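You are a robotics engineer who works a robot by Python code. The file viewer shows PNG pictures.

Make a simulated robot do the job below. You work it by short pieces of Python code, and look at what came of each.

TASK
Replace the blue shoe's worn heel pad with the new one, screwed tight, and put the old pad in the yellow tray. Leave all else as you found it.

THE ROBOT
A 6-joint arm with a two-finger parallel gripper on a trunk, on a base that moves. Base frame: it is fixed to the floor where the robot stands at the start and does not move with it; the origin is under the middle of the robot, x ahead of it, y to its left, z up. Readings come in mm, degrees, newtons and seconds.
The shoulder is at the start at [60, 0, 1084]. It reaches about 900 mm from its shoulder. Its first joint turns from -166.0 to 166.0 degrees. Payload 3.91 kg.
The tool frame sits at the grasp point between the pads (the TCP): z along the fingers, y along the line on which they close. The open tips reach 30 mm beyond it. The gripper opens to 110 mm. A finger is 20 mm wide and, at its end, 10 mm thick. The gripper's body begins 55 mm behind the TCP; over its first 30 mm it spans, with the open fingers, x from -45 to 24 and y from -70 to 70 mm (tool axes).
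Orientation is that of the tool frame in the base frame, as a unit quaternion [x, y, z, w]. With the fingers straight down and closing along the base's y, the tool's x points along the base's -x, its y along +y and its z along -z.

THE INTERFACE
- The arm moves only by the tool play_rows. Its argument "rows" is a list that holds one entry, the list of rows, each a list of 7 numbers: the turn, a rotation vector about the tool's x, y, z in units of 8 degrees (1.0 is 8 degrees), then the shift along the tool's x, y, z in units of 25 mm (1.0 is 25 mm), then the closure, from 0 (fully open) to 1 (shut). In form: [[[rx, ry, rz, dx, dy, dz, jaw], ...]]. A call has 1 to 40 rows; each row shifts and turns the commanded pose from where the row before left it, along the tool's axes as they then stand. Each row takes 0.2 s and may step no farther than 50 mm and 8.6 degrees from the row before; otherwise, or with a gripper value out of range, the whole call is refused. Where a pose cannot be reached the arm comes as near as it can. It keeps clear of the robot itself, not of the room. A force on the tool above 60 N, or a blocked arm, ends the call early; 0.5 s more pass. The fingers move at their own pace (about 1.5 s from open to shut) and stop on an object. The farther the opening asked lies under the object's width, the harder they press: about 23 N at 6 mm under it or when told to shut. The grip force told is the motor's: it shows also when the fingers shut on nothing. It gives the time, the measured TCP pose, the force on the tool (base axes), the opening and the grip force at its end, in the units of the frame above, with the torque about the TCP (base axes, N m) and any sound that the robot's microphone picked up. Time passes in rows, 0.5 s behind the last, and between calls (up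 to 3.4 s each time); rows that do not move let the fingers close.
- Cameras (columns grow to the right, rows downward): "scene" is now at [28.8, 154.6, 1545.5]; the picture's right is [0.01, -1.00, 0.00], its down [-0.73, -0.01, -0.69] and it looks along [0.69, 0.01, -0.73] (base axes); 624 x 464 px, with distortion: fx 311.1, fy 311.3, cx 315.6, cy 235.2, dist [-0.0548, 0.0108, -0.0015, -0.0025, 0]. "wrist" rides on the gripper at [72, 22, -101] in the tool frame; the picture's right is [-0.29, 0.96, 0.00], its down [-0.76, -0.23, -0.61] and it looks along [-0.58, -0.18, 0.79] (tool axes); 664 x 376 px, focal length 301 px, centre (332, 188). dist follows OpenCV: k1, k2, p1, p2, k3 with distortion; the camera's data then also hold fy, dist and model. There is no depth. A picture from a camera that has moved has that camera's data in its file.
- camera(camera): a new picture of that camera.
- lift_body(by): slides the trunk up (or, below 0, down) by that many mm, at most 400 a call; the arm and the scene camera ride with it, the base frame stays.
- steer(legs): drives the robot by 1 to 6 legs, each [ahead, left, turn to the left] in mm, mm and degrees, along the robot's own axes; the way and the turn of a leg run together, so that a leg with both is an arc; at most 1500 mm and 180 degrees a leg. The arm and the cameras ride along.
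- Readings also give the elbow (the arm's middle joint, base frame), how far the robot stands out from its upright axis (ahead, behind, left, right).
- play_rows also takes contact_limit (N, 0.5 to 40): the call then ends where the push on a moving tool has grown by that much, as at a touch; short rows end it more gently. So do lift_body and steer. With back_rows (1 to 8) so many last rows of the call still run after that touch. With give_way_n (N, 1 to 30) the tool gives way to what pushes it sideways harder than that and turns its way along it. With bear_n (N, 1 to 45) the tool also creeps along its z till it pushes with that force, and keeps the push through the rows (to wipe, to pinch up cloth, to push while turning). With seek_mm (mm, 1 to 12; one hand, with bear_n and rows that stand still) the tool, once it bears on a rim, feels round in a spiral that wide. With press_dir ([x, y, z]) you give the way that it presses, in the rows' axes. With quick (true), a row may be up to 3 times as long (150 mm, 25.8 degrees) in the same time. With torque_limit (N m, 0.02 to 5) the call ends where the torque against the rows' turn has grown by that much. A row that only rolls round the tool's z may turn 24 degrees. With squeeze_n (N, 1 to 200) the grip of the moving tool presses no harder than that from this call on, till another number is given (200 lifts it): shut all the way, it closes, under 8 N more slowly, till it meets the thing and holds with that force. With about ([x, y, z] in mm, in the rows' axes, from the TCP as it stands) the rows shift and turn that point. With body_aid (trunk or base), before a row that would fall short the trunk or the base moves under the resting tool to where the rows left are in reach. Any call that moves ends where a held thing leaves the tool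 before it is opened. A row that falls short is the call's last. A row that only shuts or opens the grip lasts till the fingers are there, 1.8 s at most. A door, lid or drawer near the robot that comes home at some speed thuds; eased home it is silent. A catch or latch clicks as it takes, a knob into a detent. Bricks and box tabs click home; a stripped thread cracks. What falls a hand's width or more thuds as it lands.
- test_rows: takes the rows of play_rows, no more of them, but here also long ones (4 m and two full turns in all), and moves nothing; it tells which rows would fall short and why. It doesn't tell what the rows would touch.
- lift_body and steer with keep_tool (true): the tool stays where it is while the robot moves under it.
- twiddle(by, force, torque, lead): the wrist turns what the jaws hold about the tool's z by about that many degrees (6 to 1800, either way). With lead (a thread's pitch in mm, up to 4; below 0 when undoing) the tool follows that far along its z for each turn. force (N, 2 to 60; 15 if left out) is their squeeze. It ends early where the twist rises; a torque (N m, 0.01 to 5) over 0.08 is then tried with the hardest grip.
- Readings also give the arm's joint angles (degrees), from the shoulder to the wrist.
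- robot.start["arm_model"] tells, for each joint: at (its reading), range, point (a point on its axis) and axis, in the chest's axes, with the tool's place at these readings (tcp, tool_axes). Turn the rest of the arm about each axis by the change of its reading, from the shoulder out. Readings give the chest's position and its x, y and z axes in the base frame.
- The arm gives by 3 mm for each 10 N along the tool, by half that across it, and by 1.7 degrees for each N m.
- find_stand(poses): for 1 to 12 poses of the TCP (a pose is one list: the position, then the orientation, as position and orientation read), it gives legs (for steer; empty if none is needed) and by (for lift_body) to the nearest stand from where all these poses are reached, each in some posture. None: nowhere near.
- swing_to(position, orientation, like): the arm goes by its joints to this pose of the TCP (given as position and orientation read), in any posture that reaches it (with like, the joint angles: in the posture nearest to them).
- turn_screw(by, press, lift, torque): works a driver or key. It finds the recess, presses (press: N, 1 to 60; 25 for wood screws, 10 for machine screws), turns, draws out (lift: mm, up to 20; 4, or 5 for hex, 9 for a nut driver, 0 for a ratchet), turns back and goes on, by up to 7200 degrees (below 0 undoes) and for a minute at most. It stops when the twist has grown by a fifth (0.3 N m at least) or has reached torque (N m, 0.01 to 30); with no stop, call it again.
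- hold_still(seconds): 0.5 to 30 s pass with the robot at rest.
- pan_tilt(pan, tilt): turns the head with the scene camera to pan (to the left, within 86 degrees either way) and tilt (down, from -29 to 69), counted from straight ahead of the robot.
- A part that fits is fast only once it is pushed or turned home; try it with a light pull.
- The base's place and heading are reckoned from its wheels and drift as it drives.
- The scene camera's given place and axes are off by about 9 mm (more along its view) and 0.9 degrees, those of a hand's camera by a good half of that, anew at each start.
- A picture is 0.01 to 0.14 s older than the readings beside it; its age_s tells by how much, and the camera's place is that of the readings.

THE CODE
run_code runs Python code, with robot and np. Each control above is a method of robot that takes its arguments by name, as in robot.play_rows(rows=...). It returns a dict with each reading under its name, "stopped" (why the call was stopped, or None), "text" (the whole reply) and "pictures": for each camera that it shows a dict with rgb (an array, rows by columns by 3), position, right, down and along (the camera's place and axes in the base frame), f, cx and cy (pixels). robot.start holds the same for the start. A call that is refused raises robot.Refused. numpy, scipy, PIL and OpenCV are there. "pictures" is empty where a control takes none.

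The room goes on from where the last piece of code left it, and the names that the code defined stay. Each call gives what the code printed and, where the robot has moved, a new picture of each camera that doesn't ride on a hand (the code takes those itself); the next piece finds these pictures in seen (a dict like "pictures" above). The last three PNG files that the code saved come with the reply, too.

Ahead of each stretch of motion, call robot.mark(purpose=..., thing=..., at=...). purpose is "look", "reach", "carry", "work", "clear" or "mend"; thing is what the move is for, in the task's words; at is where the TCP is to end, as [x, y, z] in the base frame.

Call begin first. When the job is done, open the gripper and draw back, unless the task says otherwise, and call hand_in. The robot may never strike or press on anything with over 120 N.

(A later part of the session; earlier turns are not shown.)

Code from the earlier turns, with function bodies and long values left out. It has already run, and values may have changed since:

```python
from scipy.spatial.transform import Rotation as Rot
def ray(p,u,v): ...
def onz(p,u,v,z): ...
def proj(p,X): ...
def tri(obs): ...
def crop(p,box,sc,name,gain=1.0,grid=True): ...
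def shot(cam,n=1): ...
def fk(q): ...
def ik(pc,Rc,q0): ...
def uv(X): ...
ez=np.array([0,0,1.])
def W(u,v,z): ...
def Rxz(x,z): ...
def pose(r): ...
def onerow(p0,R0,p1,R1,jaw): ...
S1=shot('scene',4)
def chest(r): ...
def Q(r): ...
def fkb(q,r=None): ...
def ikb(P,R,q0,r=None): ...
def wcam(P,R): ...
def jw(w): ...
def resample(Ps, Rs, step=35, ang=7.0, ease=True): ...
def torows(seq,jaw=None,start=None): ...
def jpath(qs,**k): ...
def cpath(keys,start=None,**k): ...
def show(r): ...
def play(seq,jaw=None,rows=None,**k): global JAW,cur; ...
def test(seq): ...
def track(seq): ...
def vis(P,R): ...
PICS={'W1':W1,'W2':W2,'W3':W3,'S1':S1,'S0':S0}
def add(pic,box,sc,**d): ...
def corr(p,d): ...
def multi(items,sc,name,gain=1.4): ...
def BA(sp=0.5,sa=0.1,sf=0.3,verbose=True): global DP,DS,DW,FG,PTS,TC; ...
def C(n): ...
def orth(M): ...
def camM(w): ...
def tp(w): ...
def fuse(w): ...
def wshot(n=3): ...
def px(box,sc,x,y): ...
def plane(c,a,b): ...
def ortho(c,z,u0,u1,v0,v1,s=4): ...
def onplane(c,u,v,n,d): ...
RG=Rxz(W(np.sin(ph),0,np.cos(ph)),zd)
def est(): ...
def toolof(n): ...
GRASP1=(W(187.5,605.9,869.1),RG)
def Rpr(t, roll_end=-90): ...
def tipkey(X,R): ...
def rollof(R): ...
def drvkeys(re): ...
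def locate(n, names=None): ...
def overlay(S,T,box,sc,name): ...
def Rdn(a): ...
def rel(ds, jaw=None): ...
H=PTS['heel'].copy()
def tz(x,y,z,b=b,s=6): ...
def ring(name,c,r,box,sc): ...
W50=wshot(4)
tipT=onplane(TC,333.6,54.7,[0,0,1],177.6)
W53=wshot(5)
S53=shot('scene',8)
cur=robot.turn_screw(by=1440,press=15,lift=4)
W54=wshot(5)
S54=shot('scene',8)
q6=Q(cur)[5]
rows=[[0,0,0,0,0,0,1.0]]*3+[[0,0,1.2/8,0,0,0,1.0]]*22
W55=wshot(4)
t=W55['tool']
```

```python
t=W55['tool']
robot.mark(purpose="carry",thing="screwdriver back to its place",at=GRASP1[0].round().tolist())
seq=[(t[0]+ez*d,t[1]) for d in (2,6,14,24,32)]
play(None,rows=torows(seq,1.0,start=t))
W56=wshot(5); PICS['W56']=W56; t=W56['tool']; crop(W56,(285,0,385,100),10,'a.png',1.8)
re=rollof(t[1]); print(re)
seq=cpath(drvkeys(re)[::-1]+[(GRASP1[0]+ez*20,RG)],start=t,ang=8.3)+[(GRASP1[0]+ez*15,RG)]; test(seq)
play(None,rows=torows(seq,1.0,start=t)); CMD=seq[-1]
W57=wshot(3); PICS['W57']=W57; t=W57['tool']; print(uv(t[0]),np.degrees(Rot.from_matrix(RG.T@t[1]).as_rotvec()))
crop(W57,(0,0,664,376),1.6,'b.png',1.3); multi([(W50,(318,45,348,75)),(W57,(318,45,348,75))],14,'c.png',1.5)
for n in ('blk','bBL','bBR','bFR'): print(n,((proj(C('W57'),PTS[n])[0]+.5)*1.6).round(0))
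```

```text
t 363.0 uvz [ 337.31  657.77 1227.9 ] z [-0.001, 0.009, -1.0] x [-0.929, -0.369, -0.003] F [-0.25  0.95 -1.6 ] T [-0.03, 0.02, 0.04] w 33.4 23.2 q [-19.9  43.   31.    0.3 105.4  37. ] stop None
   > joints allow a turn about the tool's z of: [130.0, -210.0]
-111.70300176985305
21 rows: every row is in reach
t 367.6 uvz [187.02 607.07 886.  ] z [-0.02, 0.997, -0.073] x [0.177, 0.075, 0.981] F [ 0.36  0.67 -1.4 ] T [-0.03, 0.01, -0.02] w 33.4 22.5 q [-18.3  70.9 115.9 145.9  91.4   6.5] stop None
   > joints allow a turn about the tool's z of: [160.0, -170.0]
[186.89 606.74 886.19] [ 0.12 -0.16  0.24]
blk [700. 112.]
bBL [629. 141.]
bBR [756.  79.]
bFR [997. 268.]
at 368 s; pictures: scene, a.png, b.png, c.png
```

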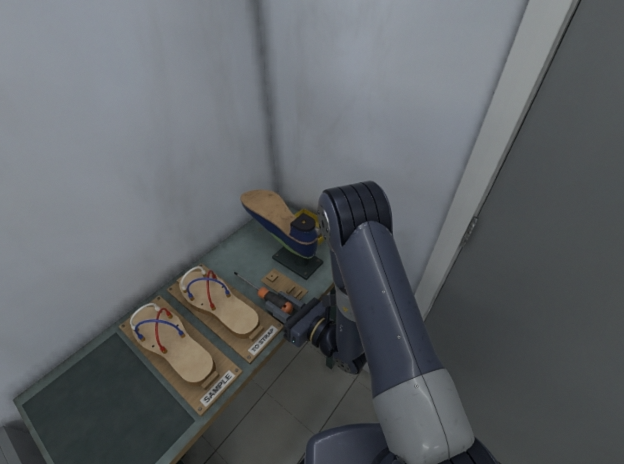

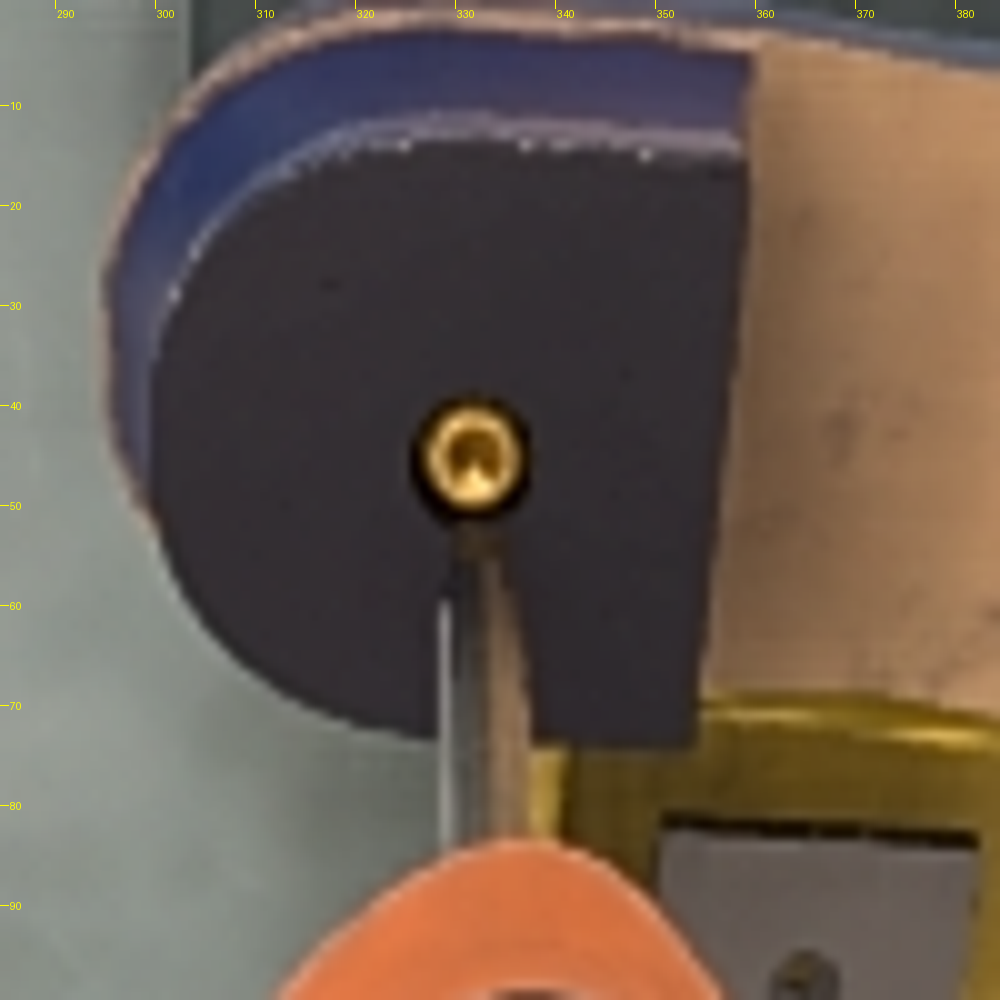

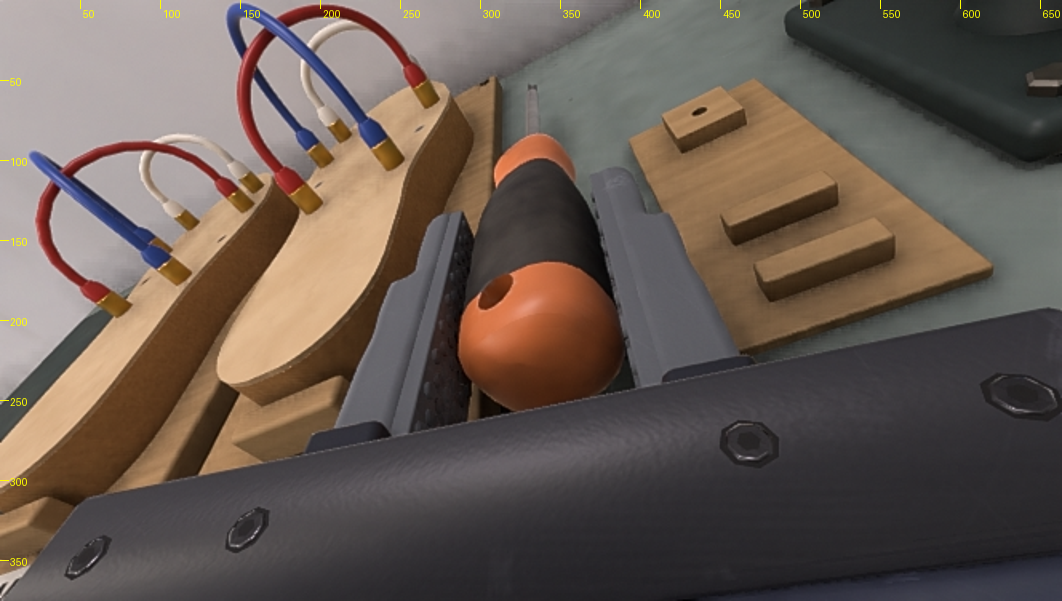

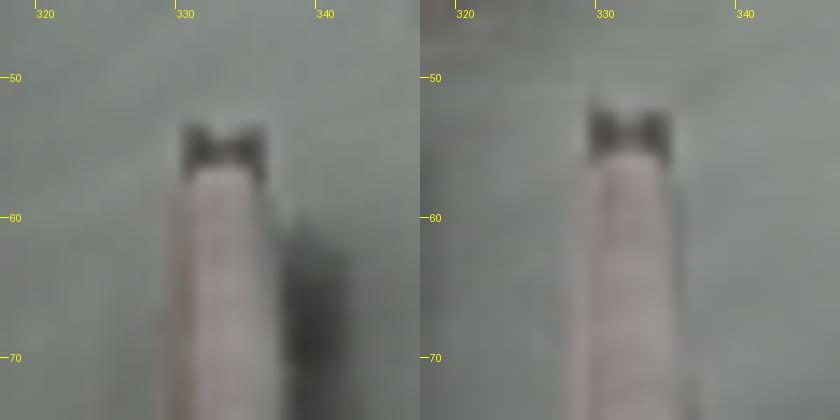

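```python
PP=W(187.3,605.8,869.3); s0=(t[0],RG)
seq=cpath([(PP+3*ez,RG)],start=s0,step=5,ease=False)+[(PP+1.5*ez,RG),(PP,RG)]
play(None,rows=torows(seq,1.0,start=s0),contact_limit=3)
t=wshot(1)['tool']; print(uv(t[0]))
if t[0][2]<872:
    PE=W(190,520,1010)
    robot.mark(purpose="clear",thing="screwdriver",at=PE.round().tolist())
    seq=cpath([(t[0]+W(0,-3,45),RG),(PE,Rxz(RG[:,0],W(0,1,-0.3)))],start=(t[0],RG),step=28); test(seq)
    rows=torows(seq,jw(39),start=(t[0],RG))
    for r_ in rows[2:]: r_[6]=0.0
    play(None,rows=[[0,0,0,0,0,0,jw(39)]]+rows)
W58=wshot(3); crop(W58,(0,0,664,376),1.6,'a.png',1.3)
S58=shot('scene',6); multi([(S1,(110,180,370,420)),(S58,(110,180,370,420))],2.1,'b.png',1.5); crop(S58,(225,180,345,330),6.5,'c.png',1.7)
```

```text
t 368.9 uvz [187.91 605.47 868.7 ] z [-0.023, 0.997, -0.074] x [0.178, 0.077, 0.981] F [-0.52 -0.16 -1.2 ] T [-0.05, 0.03, -0.02] w 33.4 22.9 q [-18.1  74.  114.1 145.7  92.6   5.7] stop None
   > joints allow a turn about the tool's z of: [160.0, -170.0]
[187.57 605.57 869.13]
8 rows: every row is in reach
t 372.3 uvz [ 191.17  520.57 1008.  ] z [-0.002, 0.957, -0.29] x [0.181, 0.285, 0.941] F [-0.09 -0.2  -0.1 ] T [0.01, -0.02, 0.02] w 109.8 0.1 q [ -6.5  33.2 136.4 132.3  65.9  18.5] stop None
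   > joints allow a turn about the tool's z of: [150.0, -190.0]
at 372 s; pictures: scene, a.png, b.png, c.png
```

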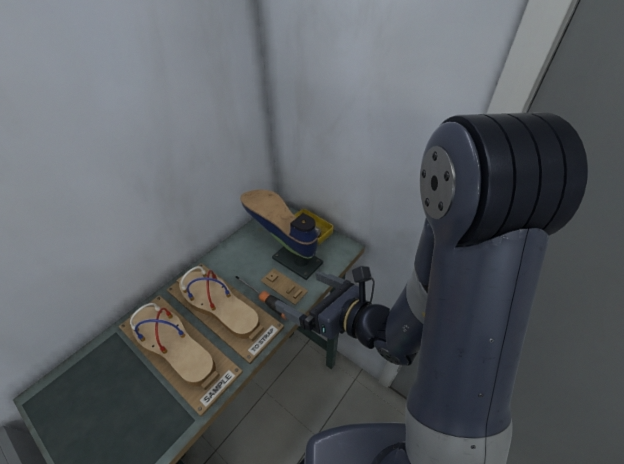

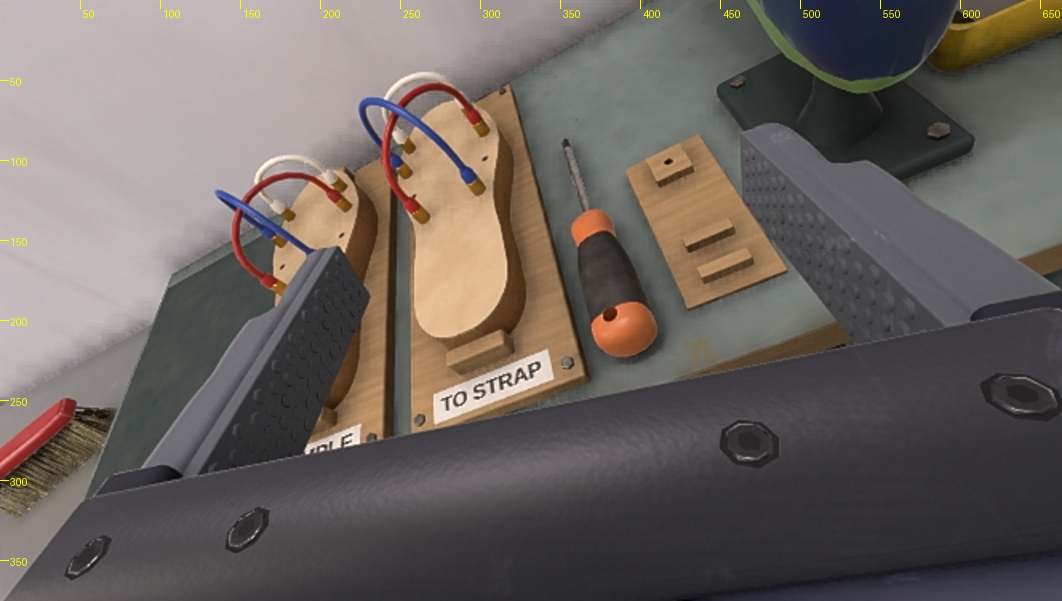

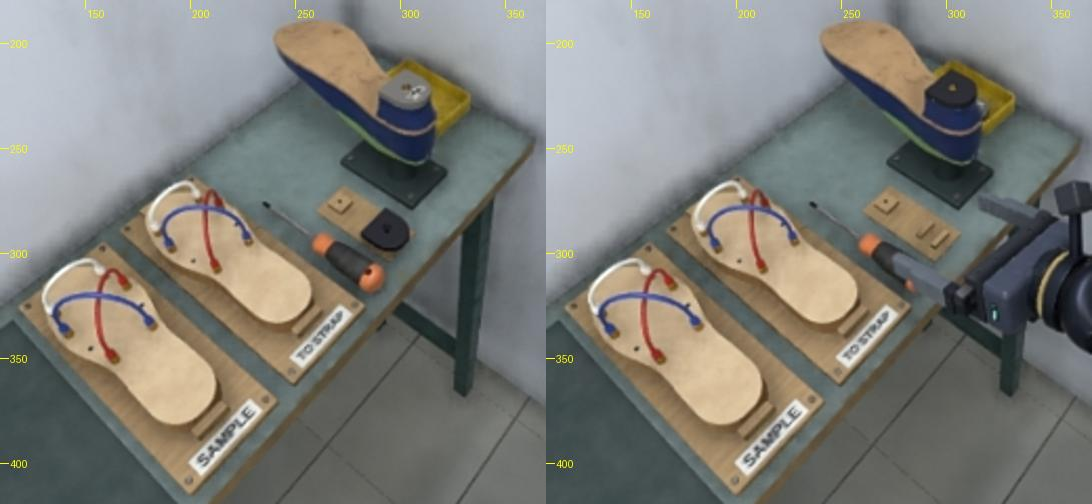

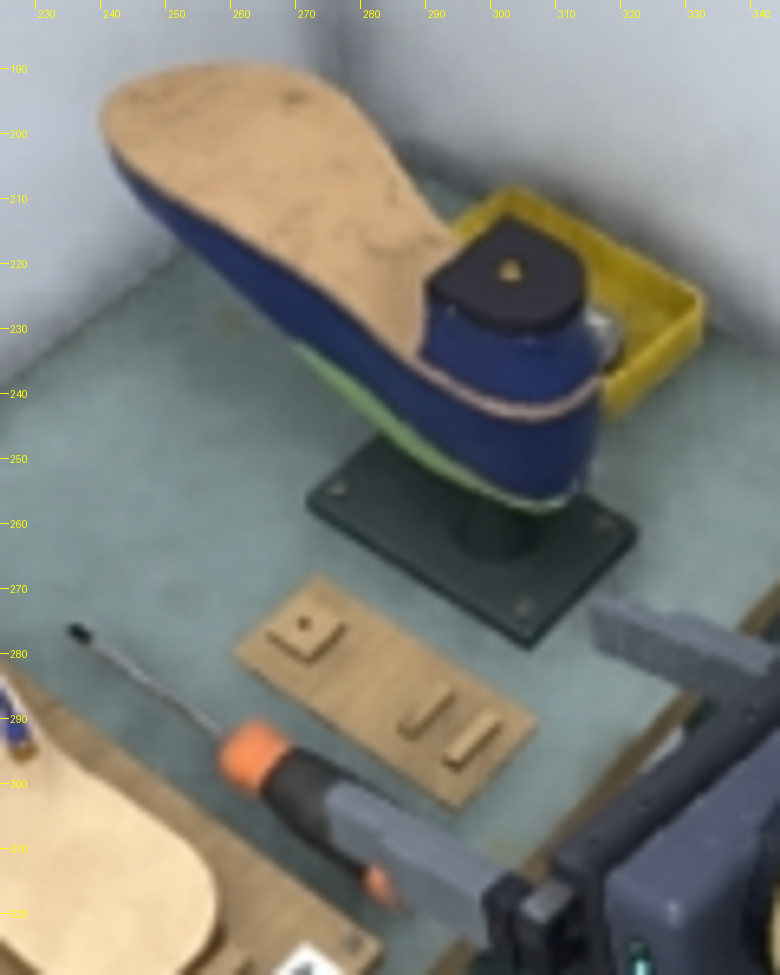

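Request:
hand_in()

```text
Handed in.
```

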